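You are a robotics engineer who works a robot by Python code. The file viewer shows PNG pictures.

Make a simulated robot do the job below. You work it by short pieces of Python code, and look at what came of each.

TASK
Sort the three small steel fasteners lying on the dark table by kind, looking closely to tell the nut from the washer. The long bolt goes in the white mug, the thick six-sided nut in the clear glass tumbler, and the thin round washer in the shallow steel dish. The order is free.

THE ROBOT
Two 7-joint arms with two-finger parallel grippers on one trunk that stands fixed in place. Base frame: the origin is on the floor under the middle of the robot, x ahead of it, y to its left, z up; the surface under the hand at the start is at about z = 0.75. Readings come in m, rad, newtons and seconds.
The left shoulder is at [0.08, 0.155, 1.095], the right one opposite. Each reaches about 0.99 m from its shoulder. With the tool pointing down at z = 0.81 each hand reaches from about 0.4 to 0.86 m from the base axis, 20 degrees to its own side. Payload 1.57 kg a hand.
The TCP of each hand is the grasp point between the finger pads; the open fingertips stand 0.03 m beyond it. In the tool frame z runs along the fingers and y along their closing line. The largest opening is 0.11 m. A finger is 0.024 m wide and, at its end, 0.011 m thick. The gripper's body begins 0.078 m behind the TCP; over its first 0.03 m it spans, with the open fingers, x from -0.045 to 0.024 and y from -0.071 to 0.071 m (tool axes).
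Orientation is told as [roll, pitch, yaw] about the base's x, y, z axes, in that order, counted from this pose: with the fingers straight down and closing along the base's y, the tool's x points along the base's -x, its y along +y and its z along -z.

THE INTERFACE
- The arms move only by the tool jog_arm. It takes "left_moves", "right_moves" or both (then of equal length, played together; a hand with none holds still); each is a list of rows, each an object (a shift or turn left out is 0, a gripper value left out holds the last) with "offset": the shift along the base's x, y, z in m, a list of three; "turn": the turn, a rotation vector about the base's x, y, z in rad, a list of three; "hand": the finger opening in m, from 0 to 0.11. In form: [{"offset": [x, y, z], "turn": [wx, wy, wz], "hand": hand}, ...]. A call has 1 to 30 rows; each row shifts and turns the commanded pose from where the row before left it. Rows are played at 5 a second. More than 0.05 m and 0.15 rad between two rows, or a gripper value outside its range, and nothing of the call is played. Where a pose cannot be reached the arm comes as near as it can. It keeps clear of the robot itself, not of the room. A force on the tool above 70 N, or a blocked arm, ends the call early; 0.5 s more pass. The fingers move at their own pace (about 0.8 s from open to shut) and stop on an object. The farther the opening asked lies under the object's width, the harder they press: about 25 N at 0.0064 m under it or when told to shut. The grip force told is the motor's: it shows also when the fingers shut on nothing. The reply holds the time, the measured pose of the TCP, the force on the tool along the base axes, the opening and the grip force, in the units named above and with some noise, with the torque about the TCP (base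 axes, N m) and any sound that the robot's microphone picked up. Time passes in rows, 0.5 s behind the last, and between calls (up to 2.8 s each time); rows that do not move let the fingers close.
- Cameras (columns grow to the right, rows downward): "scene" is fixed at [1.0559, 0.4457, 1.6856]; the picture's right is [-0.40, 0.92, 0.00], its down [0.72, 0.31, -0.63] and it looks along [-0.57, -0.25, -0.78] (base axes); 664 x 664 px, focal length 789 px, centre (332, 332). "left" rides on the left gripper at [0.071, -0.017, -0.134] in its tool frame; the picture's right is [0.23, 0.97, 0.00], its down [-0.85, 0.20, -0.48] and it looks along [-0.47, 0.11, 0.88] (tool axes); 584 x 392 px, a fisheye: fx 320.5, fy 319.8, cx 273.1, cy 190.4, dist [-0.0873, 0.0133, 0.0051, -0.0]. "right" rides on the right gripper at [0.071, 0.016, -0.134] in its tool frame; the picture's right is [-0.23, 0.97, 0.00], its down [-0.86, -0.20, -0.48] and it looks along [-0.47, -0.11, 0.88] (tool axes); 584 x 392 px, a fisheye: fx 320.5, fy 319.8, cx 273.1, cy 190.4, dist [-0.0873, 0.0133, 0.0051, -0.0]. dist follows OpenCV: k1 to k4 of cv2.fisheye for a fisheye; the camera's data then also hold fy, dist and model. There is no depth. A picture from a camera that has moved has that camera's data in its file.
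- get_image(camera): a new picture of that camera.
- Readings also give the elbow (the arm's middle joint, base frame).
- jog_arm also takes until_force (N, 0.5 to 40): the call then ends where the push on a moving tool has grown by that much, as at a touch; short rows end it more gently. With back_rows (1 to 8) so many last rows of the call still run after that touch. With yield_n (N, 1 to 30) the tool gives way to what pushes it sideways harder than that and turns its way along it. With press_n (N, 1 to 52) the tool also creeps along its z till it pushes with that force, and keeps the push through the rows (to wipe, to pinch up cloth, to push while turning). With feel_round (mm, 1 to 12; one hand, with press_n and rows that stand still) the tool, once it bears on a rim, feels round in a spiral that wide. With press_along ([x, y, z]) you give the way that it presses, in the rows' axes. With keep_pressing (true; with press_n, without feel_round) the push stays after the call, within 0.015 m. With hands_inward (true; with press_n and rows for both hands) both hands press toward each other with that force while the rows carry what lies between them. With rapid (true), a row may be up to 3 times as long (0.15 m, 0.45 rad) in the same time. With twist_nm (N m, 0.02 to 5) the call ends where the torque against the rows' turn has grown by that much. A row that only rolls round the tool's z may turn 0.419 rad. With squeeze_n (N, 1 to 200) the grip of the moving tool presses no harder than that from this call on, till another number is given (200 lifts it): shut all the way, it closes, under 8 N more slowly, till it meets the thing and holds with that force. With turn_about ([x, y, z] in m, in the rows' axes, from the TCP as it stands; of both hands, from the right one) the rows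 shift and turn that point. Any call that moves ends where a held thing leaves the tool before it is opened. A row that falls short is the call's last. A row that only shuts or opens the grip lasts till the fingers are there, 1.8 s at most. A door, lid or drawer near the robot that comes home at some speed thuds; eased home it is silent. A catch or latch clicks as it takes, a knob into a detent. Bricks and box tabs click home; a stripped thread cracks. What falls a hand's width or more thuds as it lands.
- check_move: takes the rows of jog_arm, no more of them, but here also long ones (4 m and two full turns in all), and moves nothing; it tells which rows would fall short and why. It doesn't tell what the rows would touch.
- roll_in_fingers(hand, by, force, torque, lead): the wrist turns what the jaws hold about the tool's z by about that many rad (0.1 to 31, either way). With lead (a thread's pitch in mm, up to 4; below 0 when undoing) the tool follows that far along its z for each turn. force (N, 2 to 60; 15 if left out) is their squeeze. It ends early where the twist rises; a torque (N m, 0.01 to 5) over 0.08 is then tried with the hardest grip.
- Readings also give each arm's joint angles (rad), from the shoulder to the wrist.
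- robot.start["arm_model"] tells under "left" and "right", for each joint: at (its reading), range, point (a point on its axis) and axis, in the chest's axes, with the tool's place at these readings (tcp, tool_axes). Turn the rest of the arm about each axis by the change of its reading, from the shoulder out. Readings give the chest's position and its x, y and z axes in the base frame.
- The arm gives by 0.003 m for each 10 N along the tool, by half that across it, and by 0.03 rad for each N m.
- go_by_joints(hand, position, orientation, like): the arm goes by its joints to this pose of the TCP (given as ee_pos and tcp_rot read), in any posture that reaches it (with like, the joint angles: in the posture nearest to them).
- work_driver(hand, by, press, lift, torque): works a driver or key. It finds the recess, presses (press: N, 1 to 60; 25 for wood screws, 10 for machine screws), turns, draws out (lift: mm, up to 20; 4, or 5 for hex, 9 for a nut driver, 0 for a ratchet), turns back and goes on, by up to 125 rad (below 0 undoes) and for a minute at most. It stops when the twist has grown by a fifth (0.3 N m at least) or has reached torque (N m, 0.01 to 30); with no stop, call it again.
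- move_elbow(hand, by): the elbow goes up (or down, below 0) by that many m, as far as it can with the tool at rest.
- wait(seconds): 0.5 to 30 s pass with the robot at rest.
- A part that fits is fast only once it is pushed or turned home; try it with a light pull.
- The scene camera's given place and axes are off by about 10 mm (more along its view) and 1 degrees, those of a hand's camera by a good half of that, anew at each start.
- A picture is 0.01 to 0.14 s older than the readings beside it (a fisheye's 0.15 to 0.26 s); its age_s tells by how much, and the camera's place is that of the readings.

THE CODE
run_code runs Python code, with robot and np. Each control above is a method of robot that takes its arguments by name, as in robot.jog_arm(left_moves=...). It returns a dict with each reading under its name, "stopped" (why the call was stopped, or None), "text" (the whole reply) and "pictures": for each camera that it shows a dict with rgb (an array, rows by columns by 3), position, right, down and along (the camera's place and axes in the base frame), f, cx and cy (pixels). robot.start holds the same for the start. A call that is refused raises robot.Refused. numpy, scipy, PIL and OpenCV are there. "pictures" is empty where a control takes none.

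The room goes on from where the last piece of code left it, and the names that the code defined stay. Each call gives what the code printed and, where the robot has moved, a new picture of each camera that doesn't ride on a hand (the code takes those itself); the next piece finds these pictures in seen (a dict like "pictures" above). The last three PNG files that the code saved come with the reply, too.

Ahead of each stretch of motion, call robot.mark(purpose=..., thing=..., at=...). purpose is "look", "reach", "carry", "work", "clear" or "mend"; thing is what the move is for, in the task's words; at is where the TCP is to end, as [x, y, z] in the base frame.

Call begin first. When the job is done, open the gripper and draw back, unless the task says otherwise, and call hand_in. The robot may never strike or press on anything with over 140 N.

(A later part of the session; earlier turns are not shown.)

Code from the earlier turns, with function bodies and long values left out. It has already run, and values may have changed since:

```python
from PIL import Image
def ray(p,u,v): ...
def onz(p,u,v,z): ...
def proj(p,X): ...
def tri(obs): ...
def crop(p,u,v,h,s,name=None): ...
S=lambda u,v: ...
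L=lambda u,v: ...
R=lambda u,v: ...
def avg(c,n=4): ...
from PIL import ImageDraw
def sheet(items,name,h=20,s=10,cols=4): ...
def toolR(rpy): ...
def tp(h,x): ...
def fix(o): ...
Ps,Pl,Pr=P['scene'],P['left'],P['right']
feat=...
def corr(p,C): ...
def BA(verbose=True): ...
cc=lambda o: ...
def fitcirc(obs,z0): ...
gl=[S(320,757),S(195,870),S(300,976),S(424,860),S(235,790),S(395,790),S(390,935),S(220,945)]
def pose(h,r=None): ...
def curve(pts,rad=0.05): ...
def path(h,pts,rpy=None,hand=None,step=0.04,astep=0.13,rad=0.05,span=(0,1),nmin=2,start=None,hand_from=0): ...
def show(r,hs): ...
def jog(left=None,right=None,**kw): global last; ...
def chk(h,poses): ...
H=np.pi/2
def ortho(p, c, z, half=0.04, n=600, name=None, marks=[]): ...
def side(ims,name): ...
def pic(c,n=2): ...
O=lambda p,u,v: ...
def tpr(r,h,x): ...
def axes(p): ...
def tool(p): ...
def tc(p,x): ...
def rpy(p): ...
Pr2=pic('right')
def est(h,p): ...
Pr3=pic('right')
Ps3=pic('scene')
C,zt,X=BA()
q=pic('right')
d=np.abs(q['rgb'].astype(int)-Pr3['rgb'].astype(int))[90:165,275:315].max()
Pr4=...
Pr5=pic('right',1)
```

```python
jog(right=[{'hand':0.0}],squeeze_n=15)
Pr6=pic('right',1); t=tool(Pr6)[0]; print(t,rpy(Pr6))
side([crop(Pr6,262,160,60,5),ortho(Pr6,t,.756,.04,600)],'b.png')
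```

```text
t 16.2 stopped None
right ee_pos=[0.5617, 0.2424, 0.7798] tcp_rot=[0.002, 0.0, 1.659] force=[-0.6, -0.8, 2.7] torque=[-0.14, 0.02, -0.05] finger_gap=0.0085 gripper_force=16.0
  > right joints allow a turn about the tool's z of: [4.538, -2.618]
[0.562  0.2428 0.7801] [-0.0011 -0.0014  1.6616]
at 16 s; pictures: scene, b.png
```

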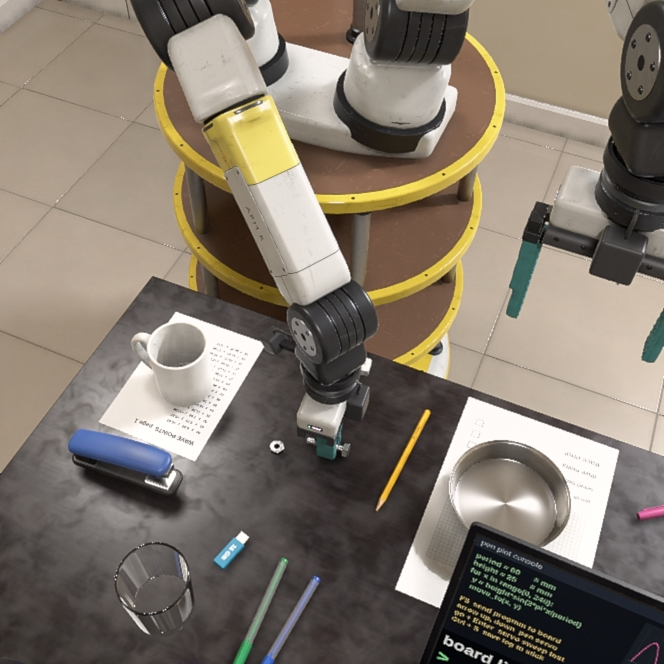

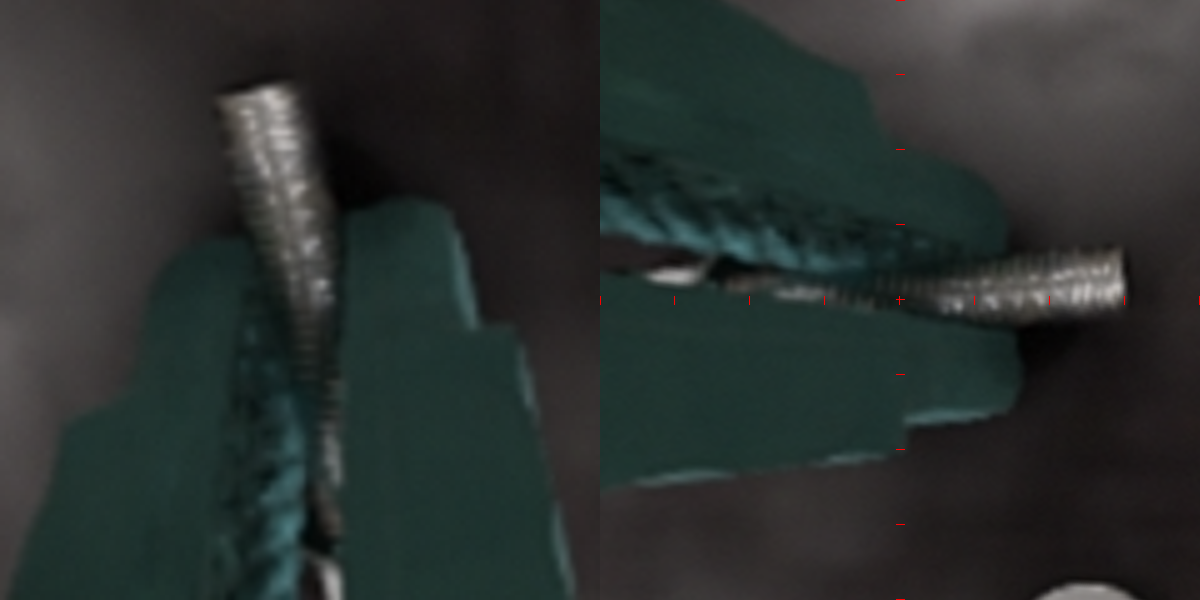

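```python
zprior=[0.75,0.0005]
robot.mark(purpose='carry',thing='long bolt to the white mug',at=[0.551,0.020,0.79])
jog(right=[{'offset':[0,0,0.003]},{'offset':[0,0,0.007]},{'offset':[0,0,0.01]}])
Pr7=pic('right',1); t=tool(Pr7)[0]; print(t,rpy(Pr7))
side([crop(Pr6,262,160,60,5),crop(Pr7,262,160,60,5)],'b.png')
C,zt,X=BA(False)
mugobs=[S(390,95),S(474,160),S(380,237),S(292,175),S(450,212),S(320,120),L(58,80),L(30,128),L(55,164),L(84,118),R(499,30),R(560,83),R(622,30)]
print(fitcirc(mugobs,.85))
```

```text
t 17.2 stopped None
right ee_pos=[0.5606, 0.241, 0.7993] tcp_rot=[0.002, 0.002, 1.659] force=[0.2, 0.0, -0.1] torque=[-0.02, -0.03, 0.0] finger_gap=0.0086 gripper_force=16.4
  > right joints allow a turn about the tool's z of: [4.538, -2.618]
[0.561  0.2428 0.801 ] [-0.0018  0.0014  1.6604]
{'scene': array([-0.0047, -0.0018,  0.0161, -0.0169,  0.016 , -0.0101]), 'left': array([ 0.0013, -0.001 , -0.0035,  0.0111, -0.0029,  0.0069]), 'right': array([ 0.0031, -0.0024,  0.003 , -0.0111,  0.0057, -0.0115])} zt 0.7500287645086918 +- 0.00048015217870980164
(array([0.5512, 0.0198, 0.8434, 0.0399]), np.float64(0.0018117337206671053))
at 17 s; pictures: scene, b.png
```

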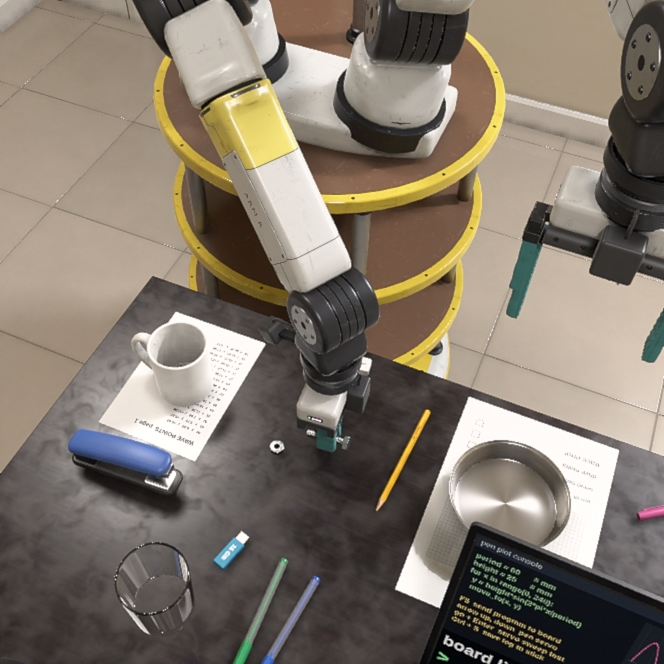

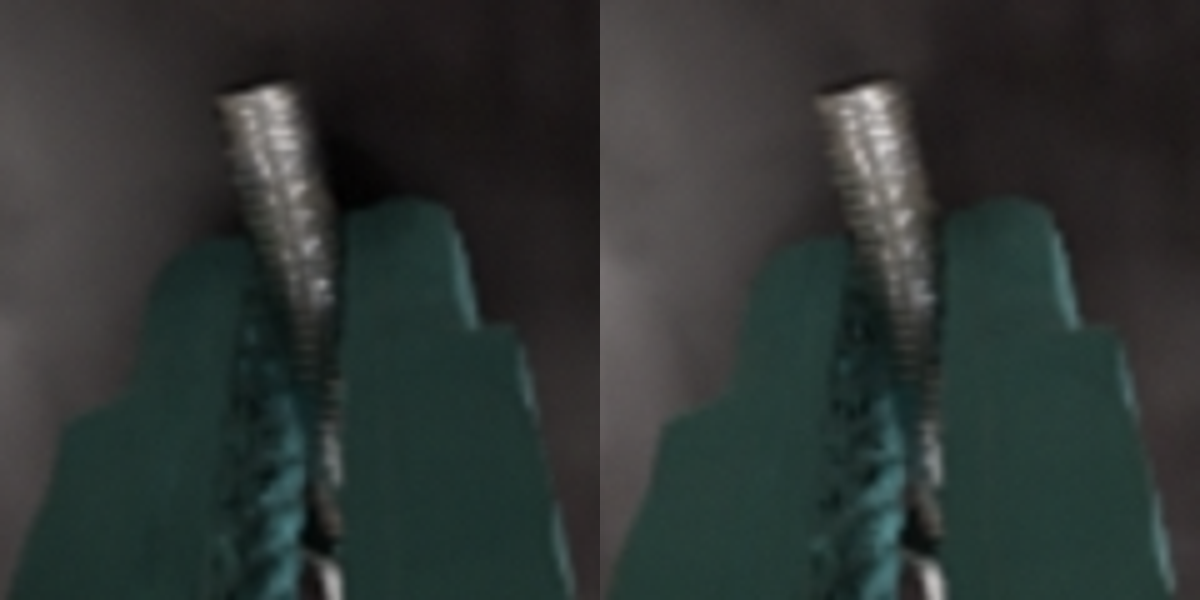

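```python
rows=path('right',[[0.560,0.21,0.915],[0.5512,0.0215,0.915],[0.5512,0.0215,0.887]],step=0.032,rad=[0.10,0.04],start=est('right',Pr7))
print(len(rows))
jog(right=rows)
Pr8=pic('right'); Ps8=pic('scene'); t=tool(Pr8)[0]; print(t,rpy(Pr8))
Image.fromarray(Pr8['rgb']).resize((1168,784),Image.BICUBIC).save('r.png')
side([ortho(Pr8,t,.8434,.06,700,marks=[(t[0],t[1],.04)]),ortho(Pr8,t,t[2]-.025,.06,700)],'b.png')
crop(Ps8,175,345,60,7,'c.png')
```

```text
12
t 20.0 stopped None
right ee_pos=[0.5516, 0.0204, 0.8865] tcp_rot=[0.002, 0.002, 1.659] force=[-0.3, -0.2, -0.6] torque=[0.02, -0.01, 0.02] finger_gap=0.0086 gripper_force=16.6
  > right joints allow a turn about the tool's z of: [5.236, -2.618]
[0.5512 0.0228 0.887 ] [-0.0001 -0.0003  1.6608]
at 20 s; pictures: scene, r.png, b.png, c.png
```

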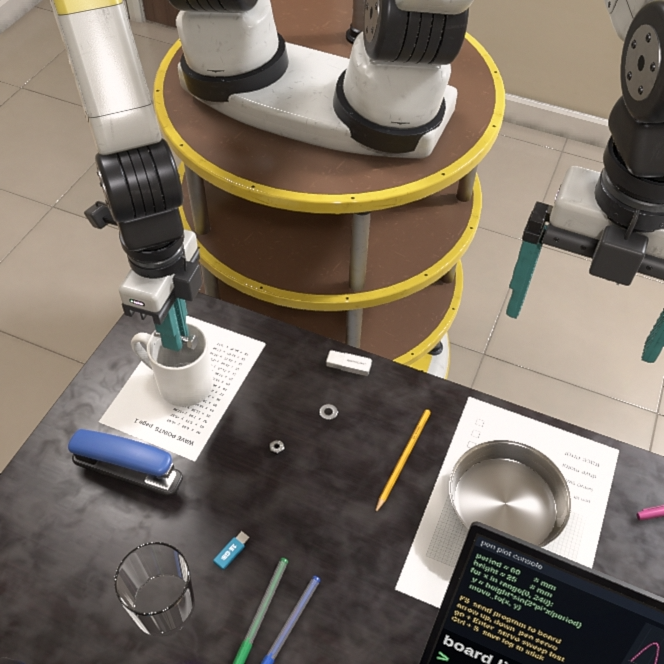

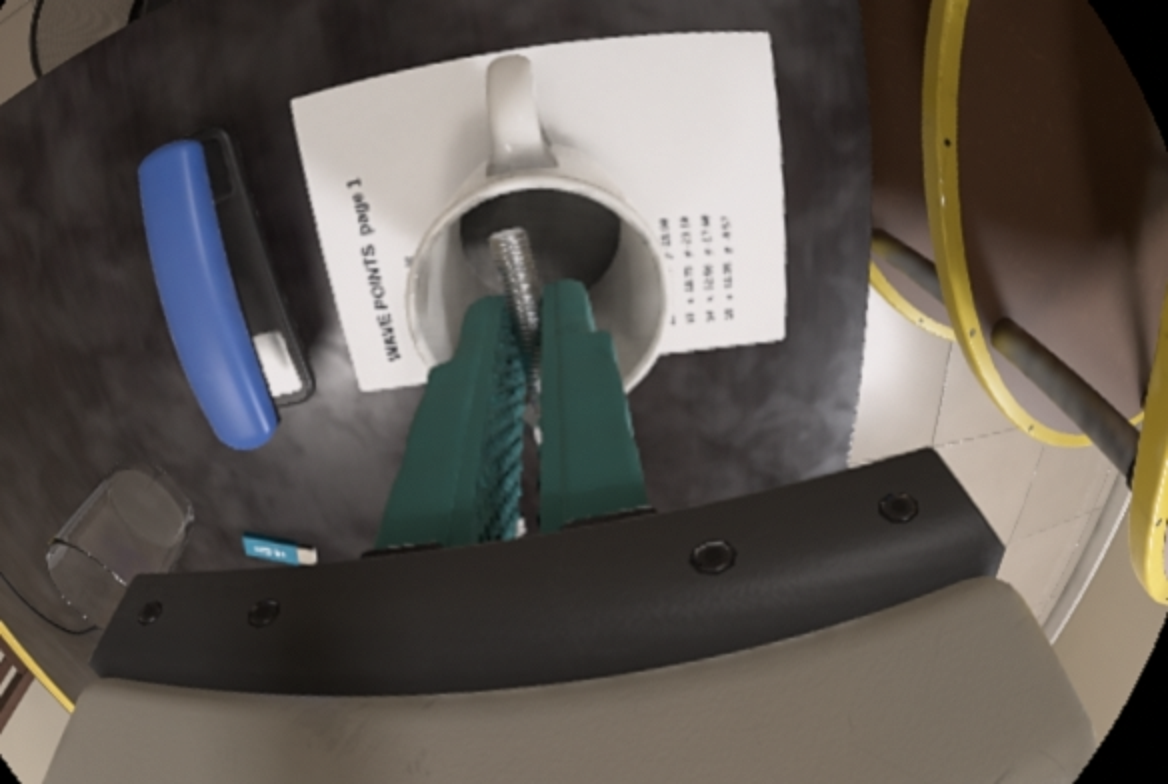

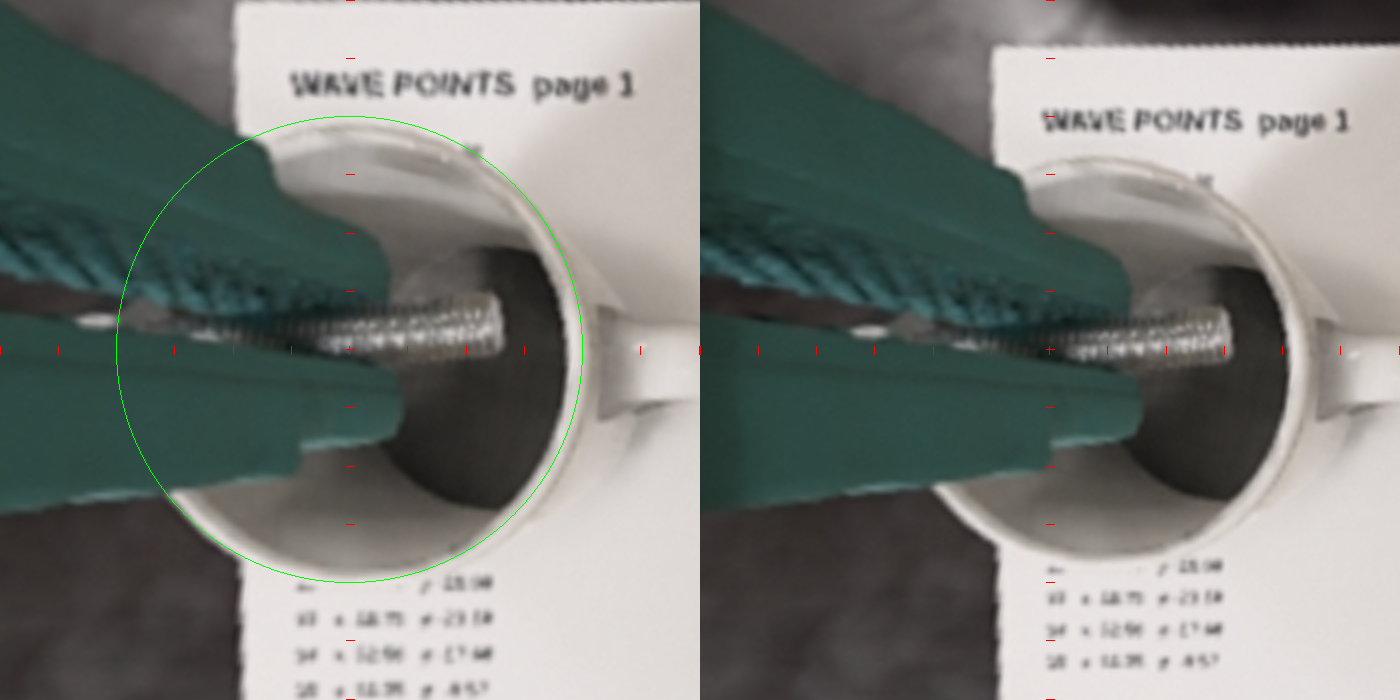

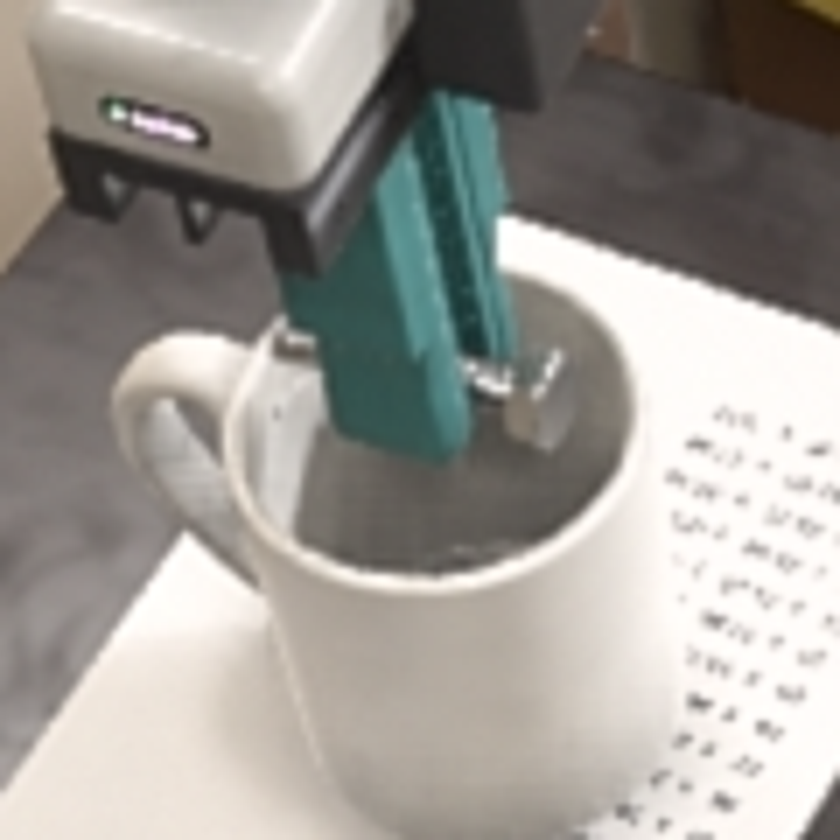

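```python
side([ortho(Pr8,t,.756,.06,700,marks=[(t[0],t[1],.034)]),ortho(Pr,t,.756,.06,700,marks=[(t[0],t[1],.034)])],'b.png')
print(fitcirc(mugobs+[O(Pr8,406,300),O(Pr8,540,172),O(Pr8,672,290),O(Pr8,640,381),O(Pr8,445,208),O(Pr8,630,205)],.85))
```

```text
(array([0.5505, 0.0203, 0.8439, 0.0399]), np.float64(0.002143155580180897))
at 20 s; pictures: b.png
```

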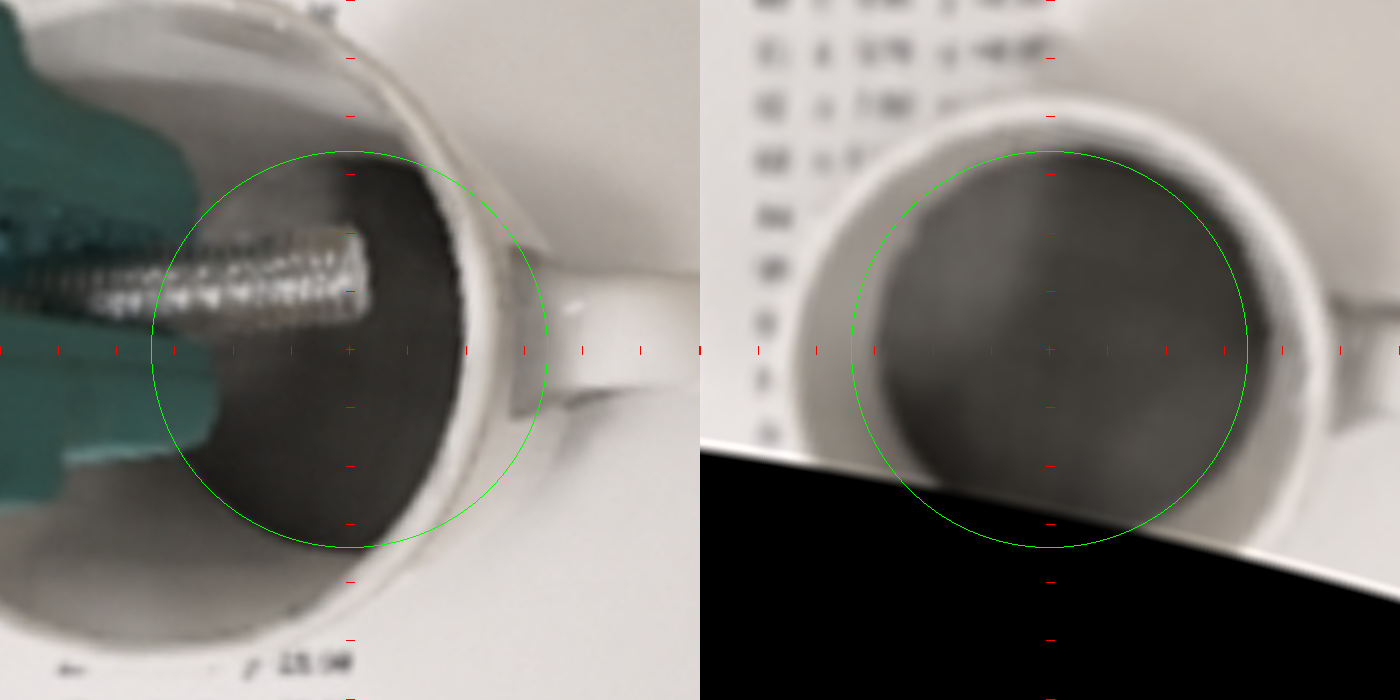

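```python
r=jog(right=[{'offset':[-0.0005,0.0003,-0.008]},{'offset':[0,0,-0.018]},{'offset':[0,0,-0.022]},{'offset':[0,0,-0.022]},{'offset':[0,0,-0.014]}])
if r['stopped'] is None:
    r=jog(right=[{'offset':[0,0,-0.005]}]*2+[{'offset':[0,0,-0.002]}]*6,until_force=2.5)
Pr9=pic('right',1); print(tool(Pr9)[0])
Image.fromarray(Pr9['rgb']).resize((1168,784),Image.BICUBIC).save('r.png')
```

```text
t 21.6 stopped None
right ee_pos=[0.5506, 0.0218, 0.8041] tcp_rot=[0.002, 0.002, 1.659] force=[0.1, -0.8, -1.2] torque=[-0.01, 0.0, 0.01] finger_gap=0.0086 gripper_force=16.6
  > right joints allow a turn about the tool's z of: [5.236, -2.618]
t 23.4 stopped stopped in row 7 (right hand): the force on the tool changed by as much as was asked; the commanded pose now lies on the row's line, as far along as the tool got
right ee_pos=[0.5507, 0.0204, 0.7873] tcp_rot=[0.002, 0.002, 1.659] force=[-0.3, 0.0, -0.3] torque=[-0.03, 0.01, 0.02] finger_gap=0.0086 gripper_force=16.6
  > right joints allow a turn about the tool's z of: [5.236, -2.618]
  > stopped in row 7 (right hand): the force on the tool changed by as much as was asked; the commanded pose now lies on the row's line, as far along as the tool got
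[0.5514 0.0214 0.7888]
at 23 s; pictures: scene, r.png
```

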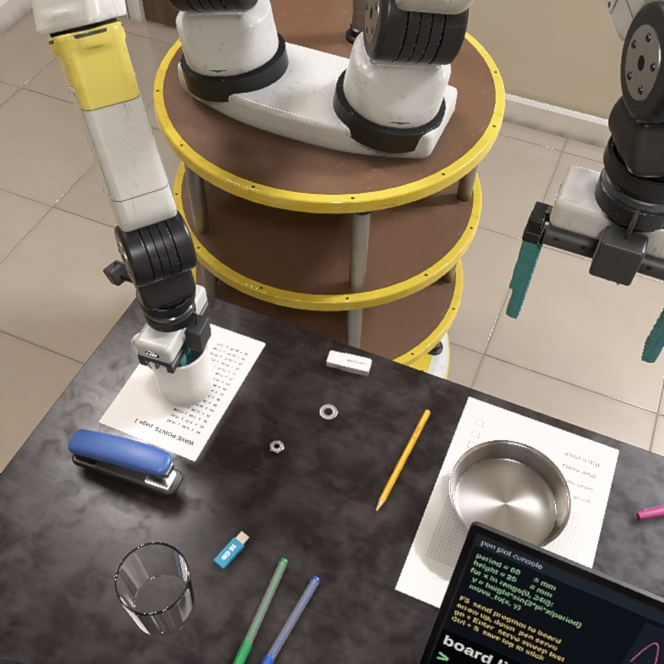

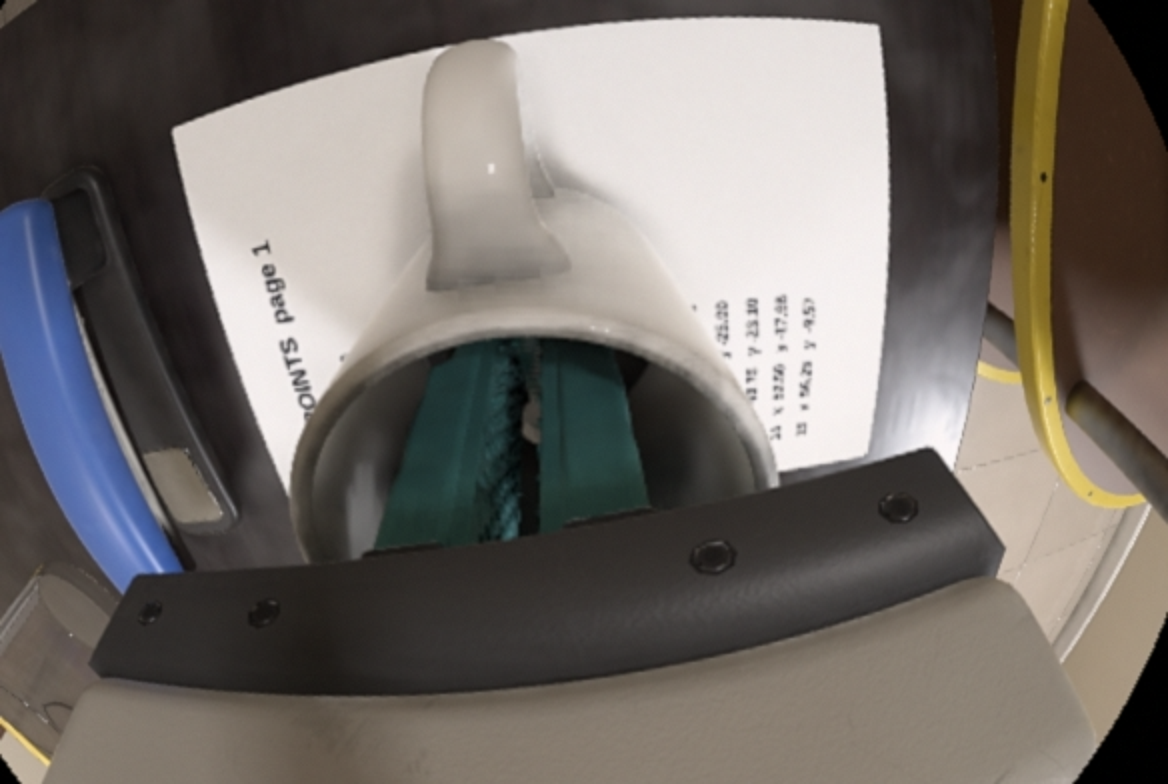

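```python
robot.mark(purpose='clear',thing='long bolt in the white mug',at=[0.551,0.021,0.91])
jog(right=[{'hand':0.021},{'offset':[0,0,0.008]},{'offset':[0,0,0.022]},{'offset':[0,0,0.035]},{'offset':[0,0,0.035]},{'offset':[0,0,0.022]}])
Pr10=pic('right',1); print(tool(Pr10)[0])
Image.fromarray(Pr10['rgb']).resize((1168,784),Image.BICUBIC).save('r.png')
feat['washer'][1].extend([O(Pr4,705,215),O(Pr5,714,231.5)])
feat['nut'][1].extend([O(Pr4,405,121),O(Pr5,379.5,127)])
feat['p1d'][1].append(O(Pr8,290,101)); feat['p1c'][1].append(O(Pr8,360,391)); feat['p1b'][1].append(O(Pr8,785,339))
C,zt,X=BA()
side([ortho(Pr5,X['nut'],.757,.02,600),ortho(Pr5,X['washer'],.752,.02,600)],'b.png')
```

```text
t 26.0 stopped None
right ee_pos=[0.5509, 0.0216, 0.9098] tcp_rot=[0.002, 0.005, 1.659] force=[0.3, -0.7, 0.6] torque=[-0.01, 0.01, 0.01] finger_gap=0.0208 gripper_force=0.1
  > right joints allow a turn about the tool's z of: [5.236, -2.618]
[0.5511 0.0232 0.9094]
known scene [-1.1522 -0.3212]
known scene [ 0.7072 -0.2394]
known scene [-1.1234 -0.6836]
known scene [-0.2377  0.0986]
known scene [ 0.6503 -0.1296]
known left [1.1147 0.0358]
known left [-0.6466 -0.8592]
known left [-1.4318  0.6801]
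known right [ 1.8949 -0.4405]
known right [-2.243   1.3251]
known right [2.426  1.6498]
known right [ 1.5651 -0.1324]
known right [-1.9051  0.93  ]
p1c [0.651  0.0908 0.7499] [[0.5, 0.1], [-0.5, -0.2], [0.2, 0.1], [-0.1, -0.3]]
p1d [ 0.6511 -0.0582  0.7504] [[-0.1, 0.3], [0.1, -0.2], [1.3, -1.0], [-0.5, -0.9]]
p1b [0.4384 0.0899 0.7494] [[0.3, -0.3], [-0.3, 0.1], [-0.2, 0.0]]
p2d [0.7048 0.3892 0.7494] [[-0.1, -0.4], [0.4, 0.3], [0.0, 0.3]]
p2b [0.407  0.6002 0.7494] [[-0.0, -0.5], [0.0, 0.6]]
dish [0.55   0.4806 0.7548] [[-0.2, 1.4], [0.7, -0.8], [-1.6, -0.8]]
washer [0.5095 0.2194 0.7504] [[-0.1, -0.2], [-0.1, -0.4], [0.6, 0.3], [-0.2, -2.1], [0.3, 0.3], [-0.3, 2.2], [-0.3, -0.3]]
nut [0.5905 0.1793 0.7563] [[-0.4, -0.0], [-0.3, 0.3], [-0.3, 0.4], [0.8, 0.5], [-0.1, -1.8], [0.3, 0.3], [-1.7, 1.3], [1.0, 0.1]]
pencil [0.6219 0.3339 0.7537] [[0.4, -0.2], [0.1, 0.1], [0.0, 0.5], [0.0, -0.3]]
{'scene': array([-0.0079, -0.0009,  0.0164, -0.0157,  0.0197, -0.009 ]), 'left': array([ 0.0013, -0.001 , -0.0039,  0.0109, -0.0033,  0.0097]), 'right': array([ 0.0038, -0.0013,  0.0019, -0.0065,  0.0023, -0.0089])} zt 0.7498590174423047 +- 0.0004696643216721853
at 26 s; pictures: scene, r.png, b.png
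```

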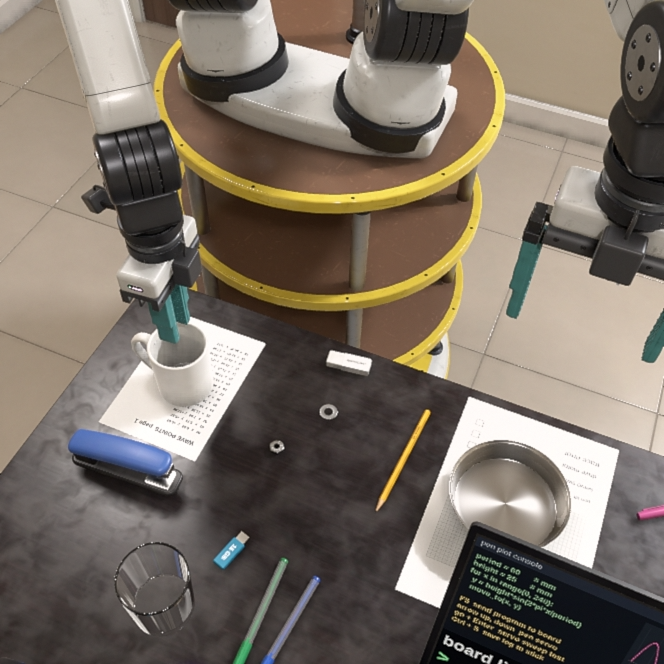

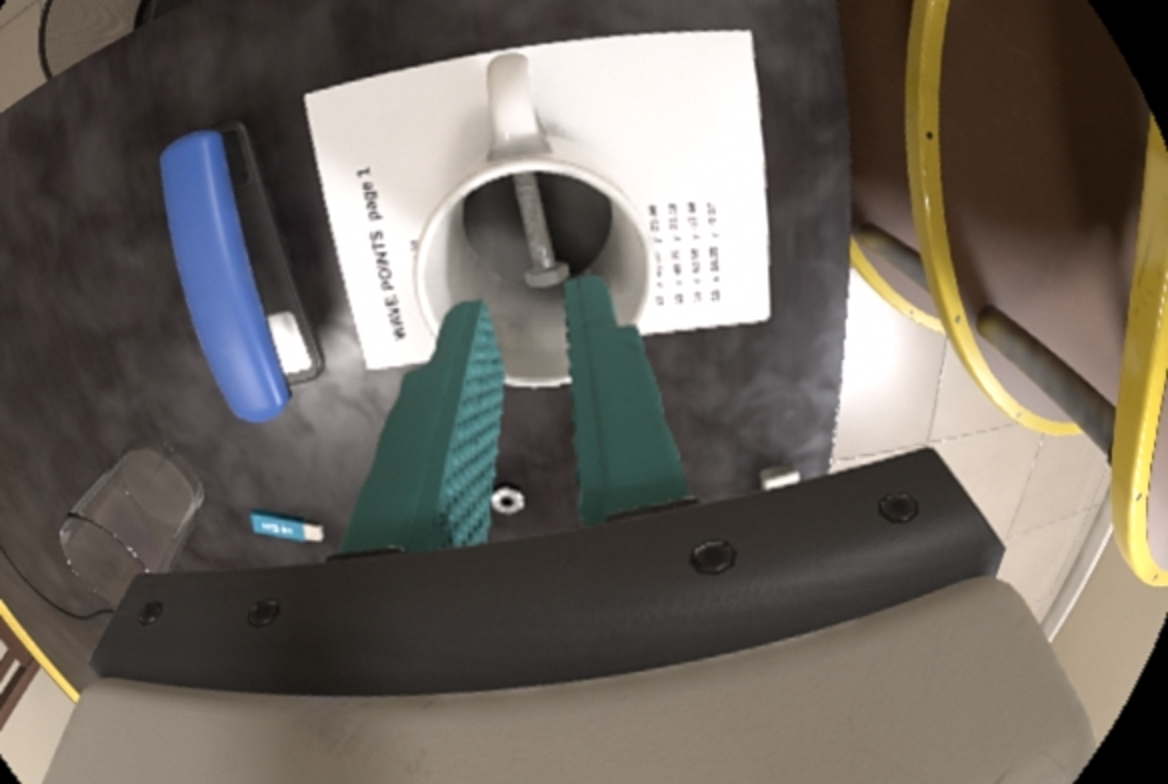

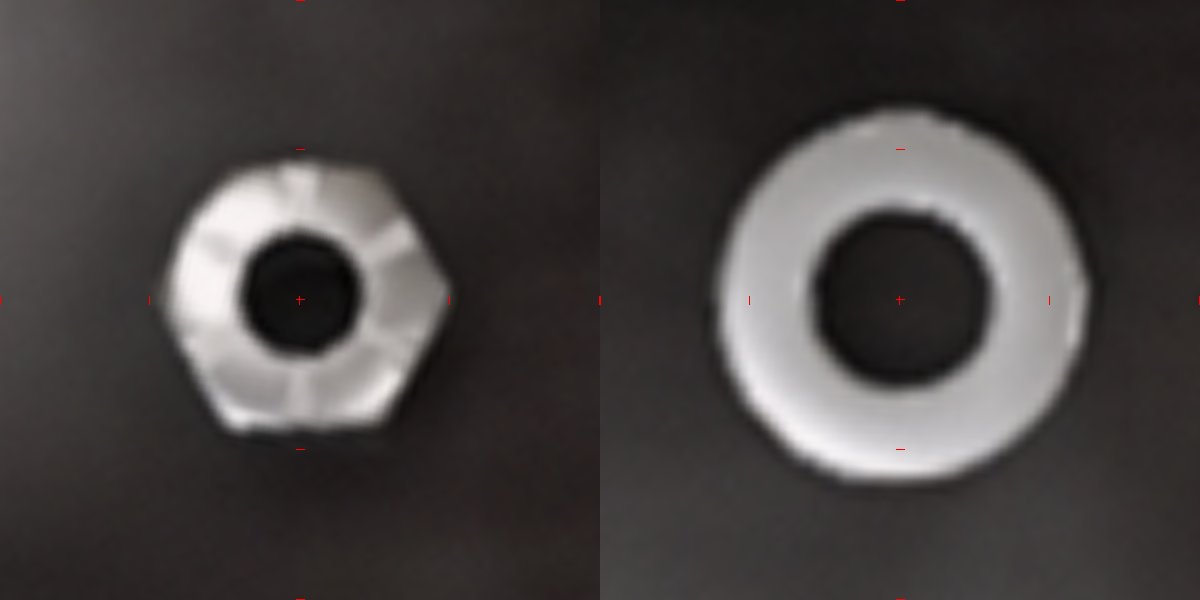

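```python
glo=gl+[O(Pr3,20,210),O(Pr3,42,250),O(Pr3,53,300),O(Pr3,42,340),O(Pr3,15,348),O(Pr10,62,535),O(Pr10,85,518),O(Pr10,115,540),L(135,385),L(152,375)]
print(fitcirc(glo,.84), fitcirc(glo[:13],.84))
for lean in [0.06,0.09,0.12,0.15]:
    print(lean)
    def tcp_for(tip,l): return np.array(tip)-0.03*np.array([np.sin(l),0,-np.cos(l)])
    tipb=np.array([.83+lean*.03,.15,.762]); ax=np.array([np.sin(lean),0,-np.cos(lean)])
    chk('left',[([.591,.18,.84],[0,0,-.48]),([.591,.18,.78],[0,0,-.48]),([.64,.179,.91],[0,0,-.3]),(tcp_for(tipb-.1*ax,lean),[0,-lean,0]),(tcp_for(tipb-.03*ax,lean),[0,-lean,0]),(tcp_for(tipb,lean),[0,-lean,0])])
def circ_overlay(p,circs,box,s):
    im=Image.fromarray(p['rgb']).crop(box); im=im.resize((im.width*s,im.height*s),Image.BICUBIC); d=ImageDraw.Draw(im)
    for x,y,z,r in circs:
        a=np.linspace(0,2*np.pi,48); uv=proj(corr(p,C),np.stack([x+r*np.cos(a),y+r*np.sin(a),a*0+z],1))
        for u,v in (uv+.5-box[:2])*s: d.ellipse([u-1,v-1,u+1,v+1],fill=(0,255,0))
    return im
g=fitcirc(glo[:13],.84)[0]
cs=[tuple(g),(g[0],g[1],.759,.032)]
side([circ_overlay(Ps,cs,(100,530,210,645),6),circ_overlay(Pr3,cs,(0,75,85,190),6),circ_overlay(Pr10,cs,(20,210,115,325),6)],'b.png')
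```

```text
(array([0.8308, 0.1518, 0.8419, 0.0393]), np.float64(0.004851929245877483)) (array([0.8313, 0.1508, 0.8407, 0.0397]), np.float64(0.0017927146421511941))
0.06
every row is in reach
0.09
every row is in reach
0.12
every row is in reach
0.15
every row is in reach
at 26 s; pictures: scene, b.png
```

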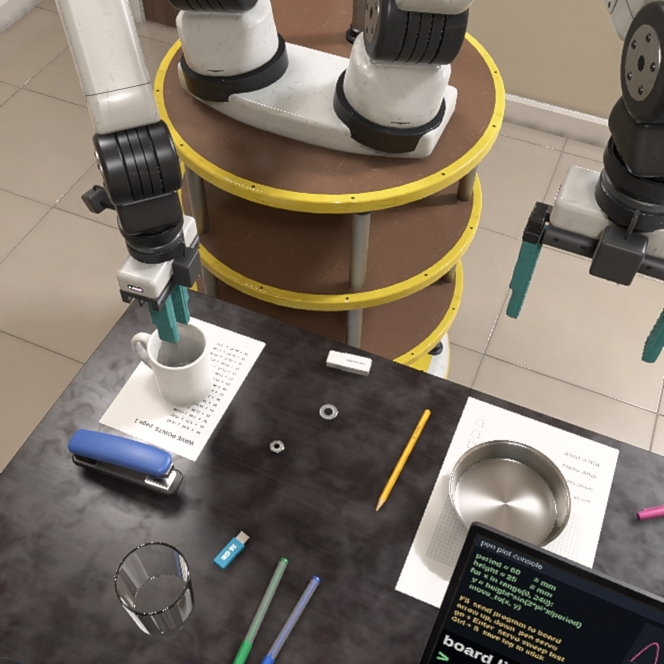

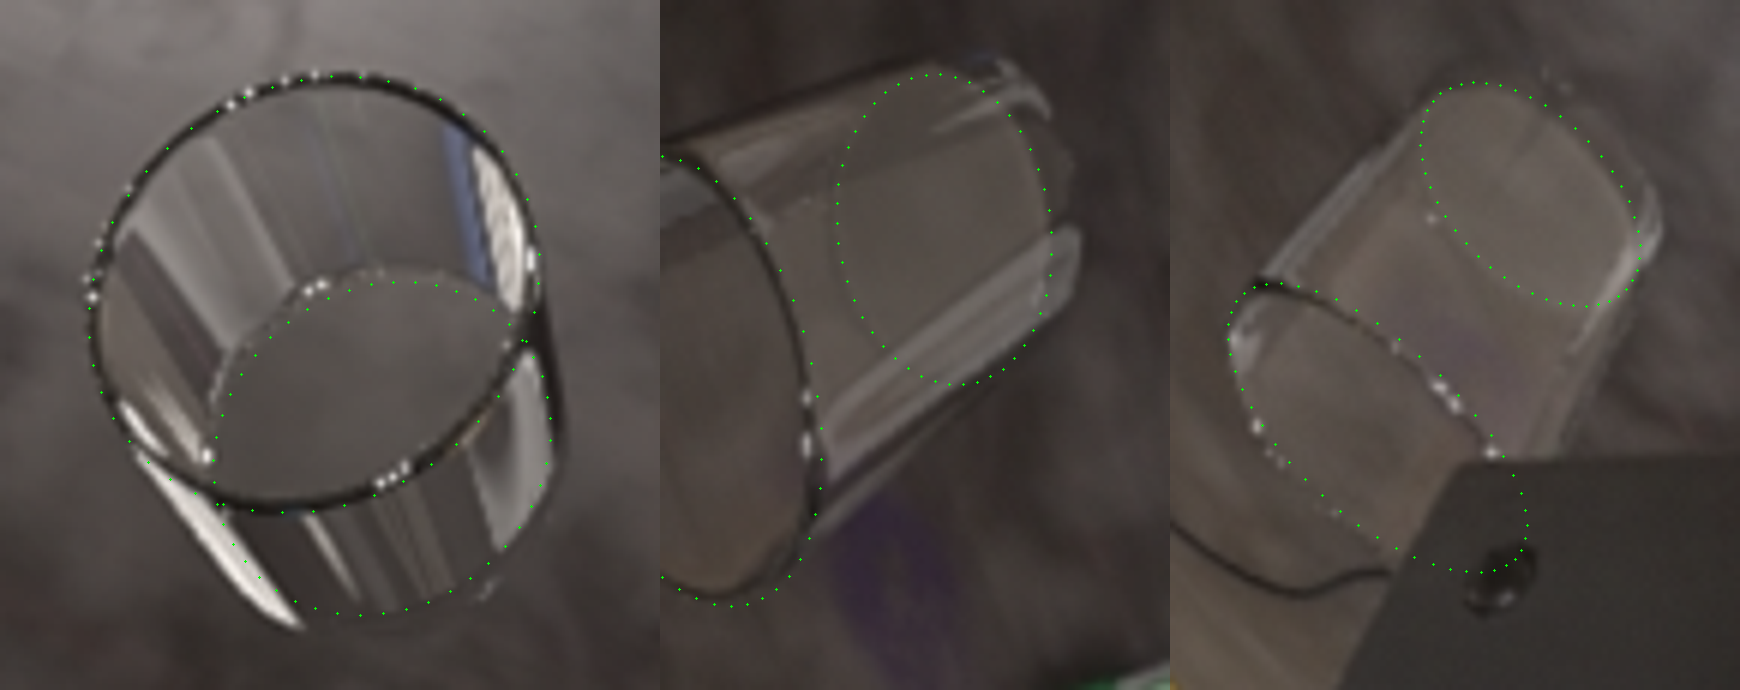

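```python
robot.mark(purpose='clear',thing='white mug',at=[0.53,-0.12,1.0])
jog(right=path('right',[[0.53,-0.12,1.0]],hand=0.06,step=0.045))
robot.mark(purpose='reach',thing='six-sided nut',at=[0.5905,0.1795,0.78])
rows=path('left',[[0.5905,0.1795,0.89],[0.5905,0.1795,0.803]],rpy=[0,0,-0.48],hand=0.036,step=0.045,rad=0.12,span=(0,0.85),start=est('left',Pl))
jog(left=rows)
Pl1=pic('left'); t=tool(Pl1)[0]; print(t,rpy(Pl1))
Image.fromarray(Pl1['rgb']).resize((1168,784),Image.BICUBIC).save('r.png')
ortho(Pl1,t,.758,.03,600,'b.png')
```

```text
t 27.7 stopped None
right ee_pos=[0.5307, -0.1206, 1.0005] tcp_rot=[0.001, 0.001, 1.659] force=[0.1, 0.3, 0.4] torque=[-0.01, 0.01, 0.03] finger_gap=0.0595 gripper_force=0.0
  > right joints allow a turn about the tool's z of: [5.585, -2.443]
t 31.3 stopped None
left ee_pos=[0.5884, 0.1793, 0.8068] tcp_rot=[-0.003, 0.001, -0.48] force=[-0.2, 0.2, 0.1] torque=[-0.01, 0.02, -0.01] finger_gap=0.036 gripper_force=0.0
  > left joints allow a turn about the tool's z of: [3.316, -4.363]
[0.5888 0.1804 0.8064] [-0.0003  0.0012 -0.4812]
at 31 s; pictures: scene, r.png, b.png
```

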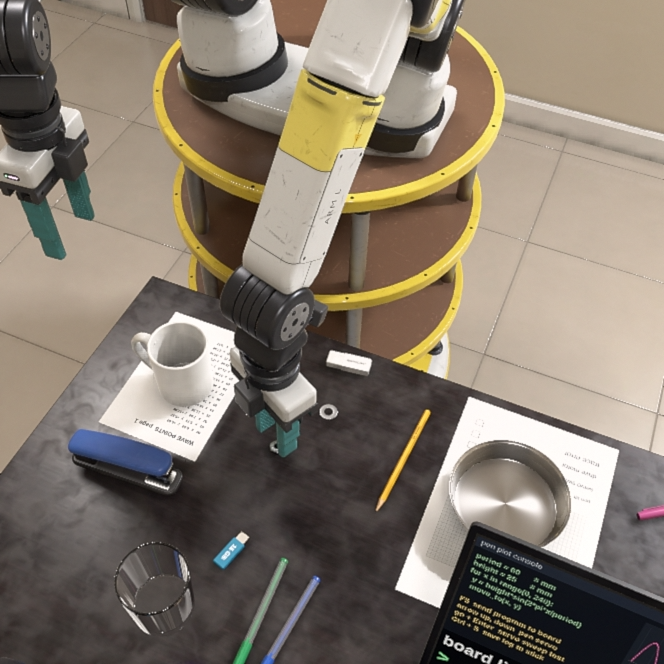

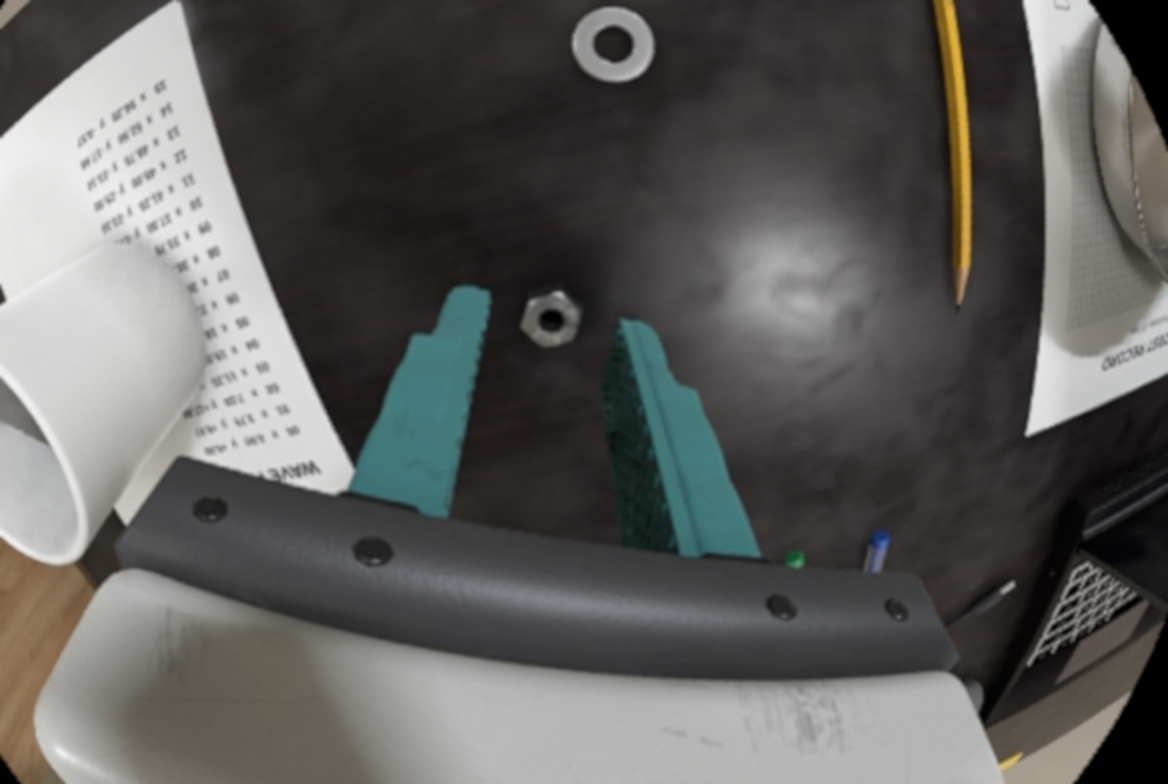

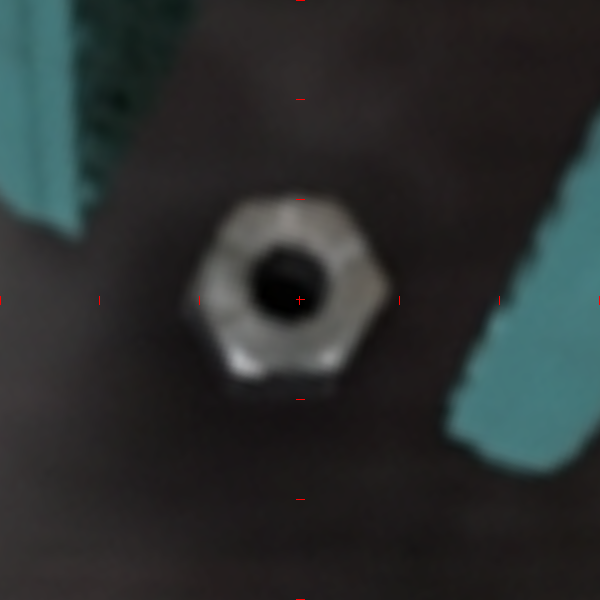

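```python
r=jog(left=[{'offset':[0.0013,0.0012,-0.021]}]+[{'offset':[0,0,-0.002]}]*6,until_force=3)
if r['stopped'] and r['left_ee_pos'][2]<0.7835:
    jog(left=[{'hand':0.0}],squeeze_n=15)
Pl2=pic('left',1); t=tool(Pl2)[0]; print(t,rpy(Pl2))
Image.fromarray(Pl2['rgb']).resize((1168,784),Image.BICUBIC).save('r.png')
```

```text
t 33.5 stopped stopped in row 5 (left hand): the force on the tool changed by as much as was asked; the commanded pose now lies on the row's line, as far along as the tool got
left ee_pos=[0.591, 0.1788, 0.7796] tcp_rot=[-0.003, 0.001, -0.48] force=[-0.1, -0.6, 0.7] torque=[0.0, -0.03, -0.02] finger_gap=0.036 gripper_force=0.0
  > left joints allow a turn about the tool's z of: [3.316, -4.363]
  > stopped in row 5 (left hand): the force on the tool changed by as much as was asked; the commanded pose now lies on the row's line, as far along as the tool got
t 35.2 stopped None
left ee_pos=[0.5912, 0.1786, 0.7798] tcp_rot=[0.004, -0.004, -0.483] force=[0.3, -1.5, 1.8] torque=[-0.03, 0.02, 0.01] finger_gap=0.0157 gripper_force=14.8
  > left joints allow a turn about the tool's z of: [3.316, -4.363]
[0.5922 0.1805 0.7805] [ 0.0031 -0.0026 -0.4829]
at 35 s; pictures: scene, r.png
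```

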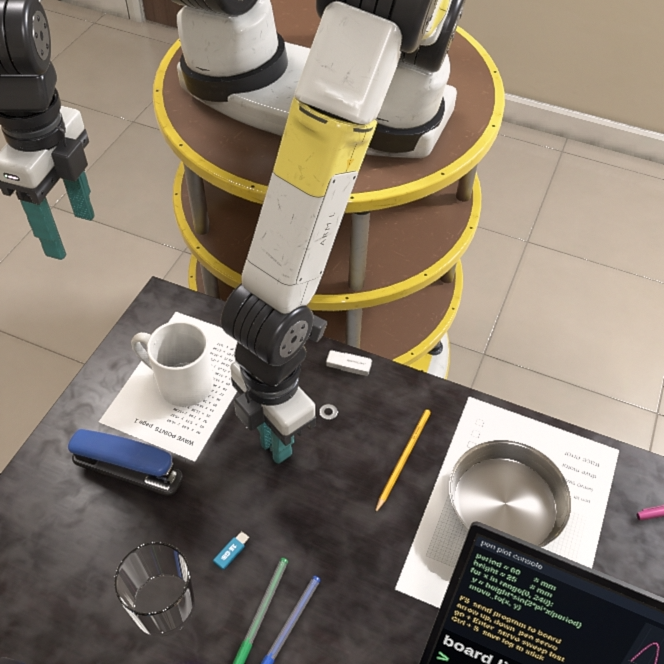

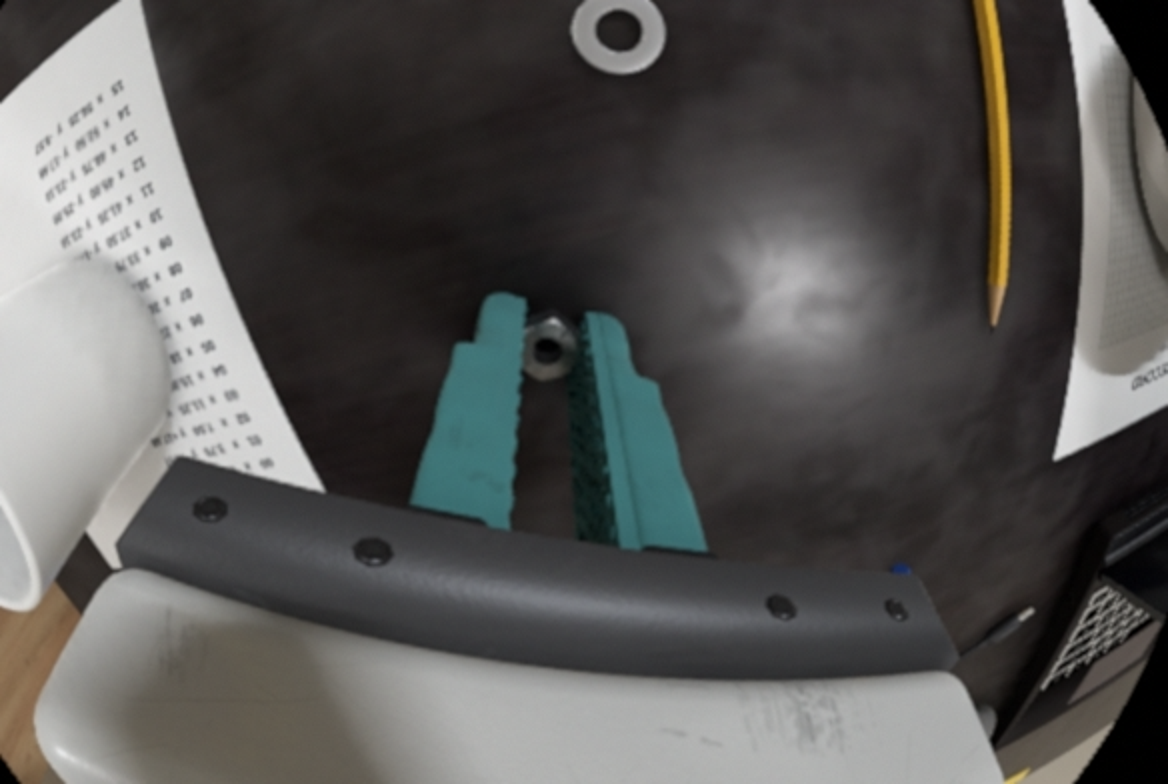

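```python
robot.mark(purpose='carry',thing='six-sided nut to the clear glass tumbler',at=[0.831,0.150,0.792])
rows=path('left',[[0.592,0.179,0.80],[0.65,0.172,0.915],[0.826,0.150,0.915],[0.8275,0.150,0.888]],rpy=[0,-0.08,0],step=0.032,rad=[0.012,0.08,0.04],span=(0.08,0.8),start=est('left',Pl2))
c=robot.check_move(left_moves=rows)['text']; print(len(rows),c)
if 'every row' in c:
    jog(left=rows)
    Pl3=pic('left'); t=tool(Pl3)[0]; print(t,rpy(Pl3))
    Image.fromarray(Pl3['rgb']).resize((1168,784),Image.BICUBIC).save('r.png')
    side([ortho(Pl3,[.831,.150],.8405,.06,700,marks=[(.831,.15,.0395)]),ortho(Pl3,[.831,.150],.761,.06,700,marks=[(.831,.15,.032)])],'b.png')
```

```text
13 every row is in reach
t 38.9 stopped None
left ee_pos=[0.8275, 0.1513, 0.8871] tcp_rot=[-0.004, -0.074, -0.001] force=[0.1, 0.0, 0.6] torque=[-0.01, 0.04, -0.04] finger_gap=0.0157 gripper_force=14.5
  > left joints allow a turn about the tool's z of: [3.142, -3.142]
[0.8289 0.1513 0.8858] [ 0.0005 -0.0729  0.0006]
at 39 s; pictures: scene, r.png, b.png
```

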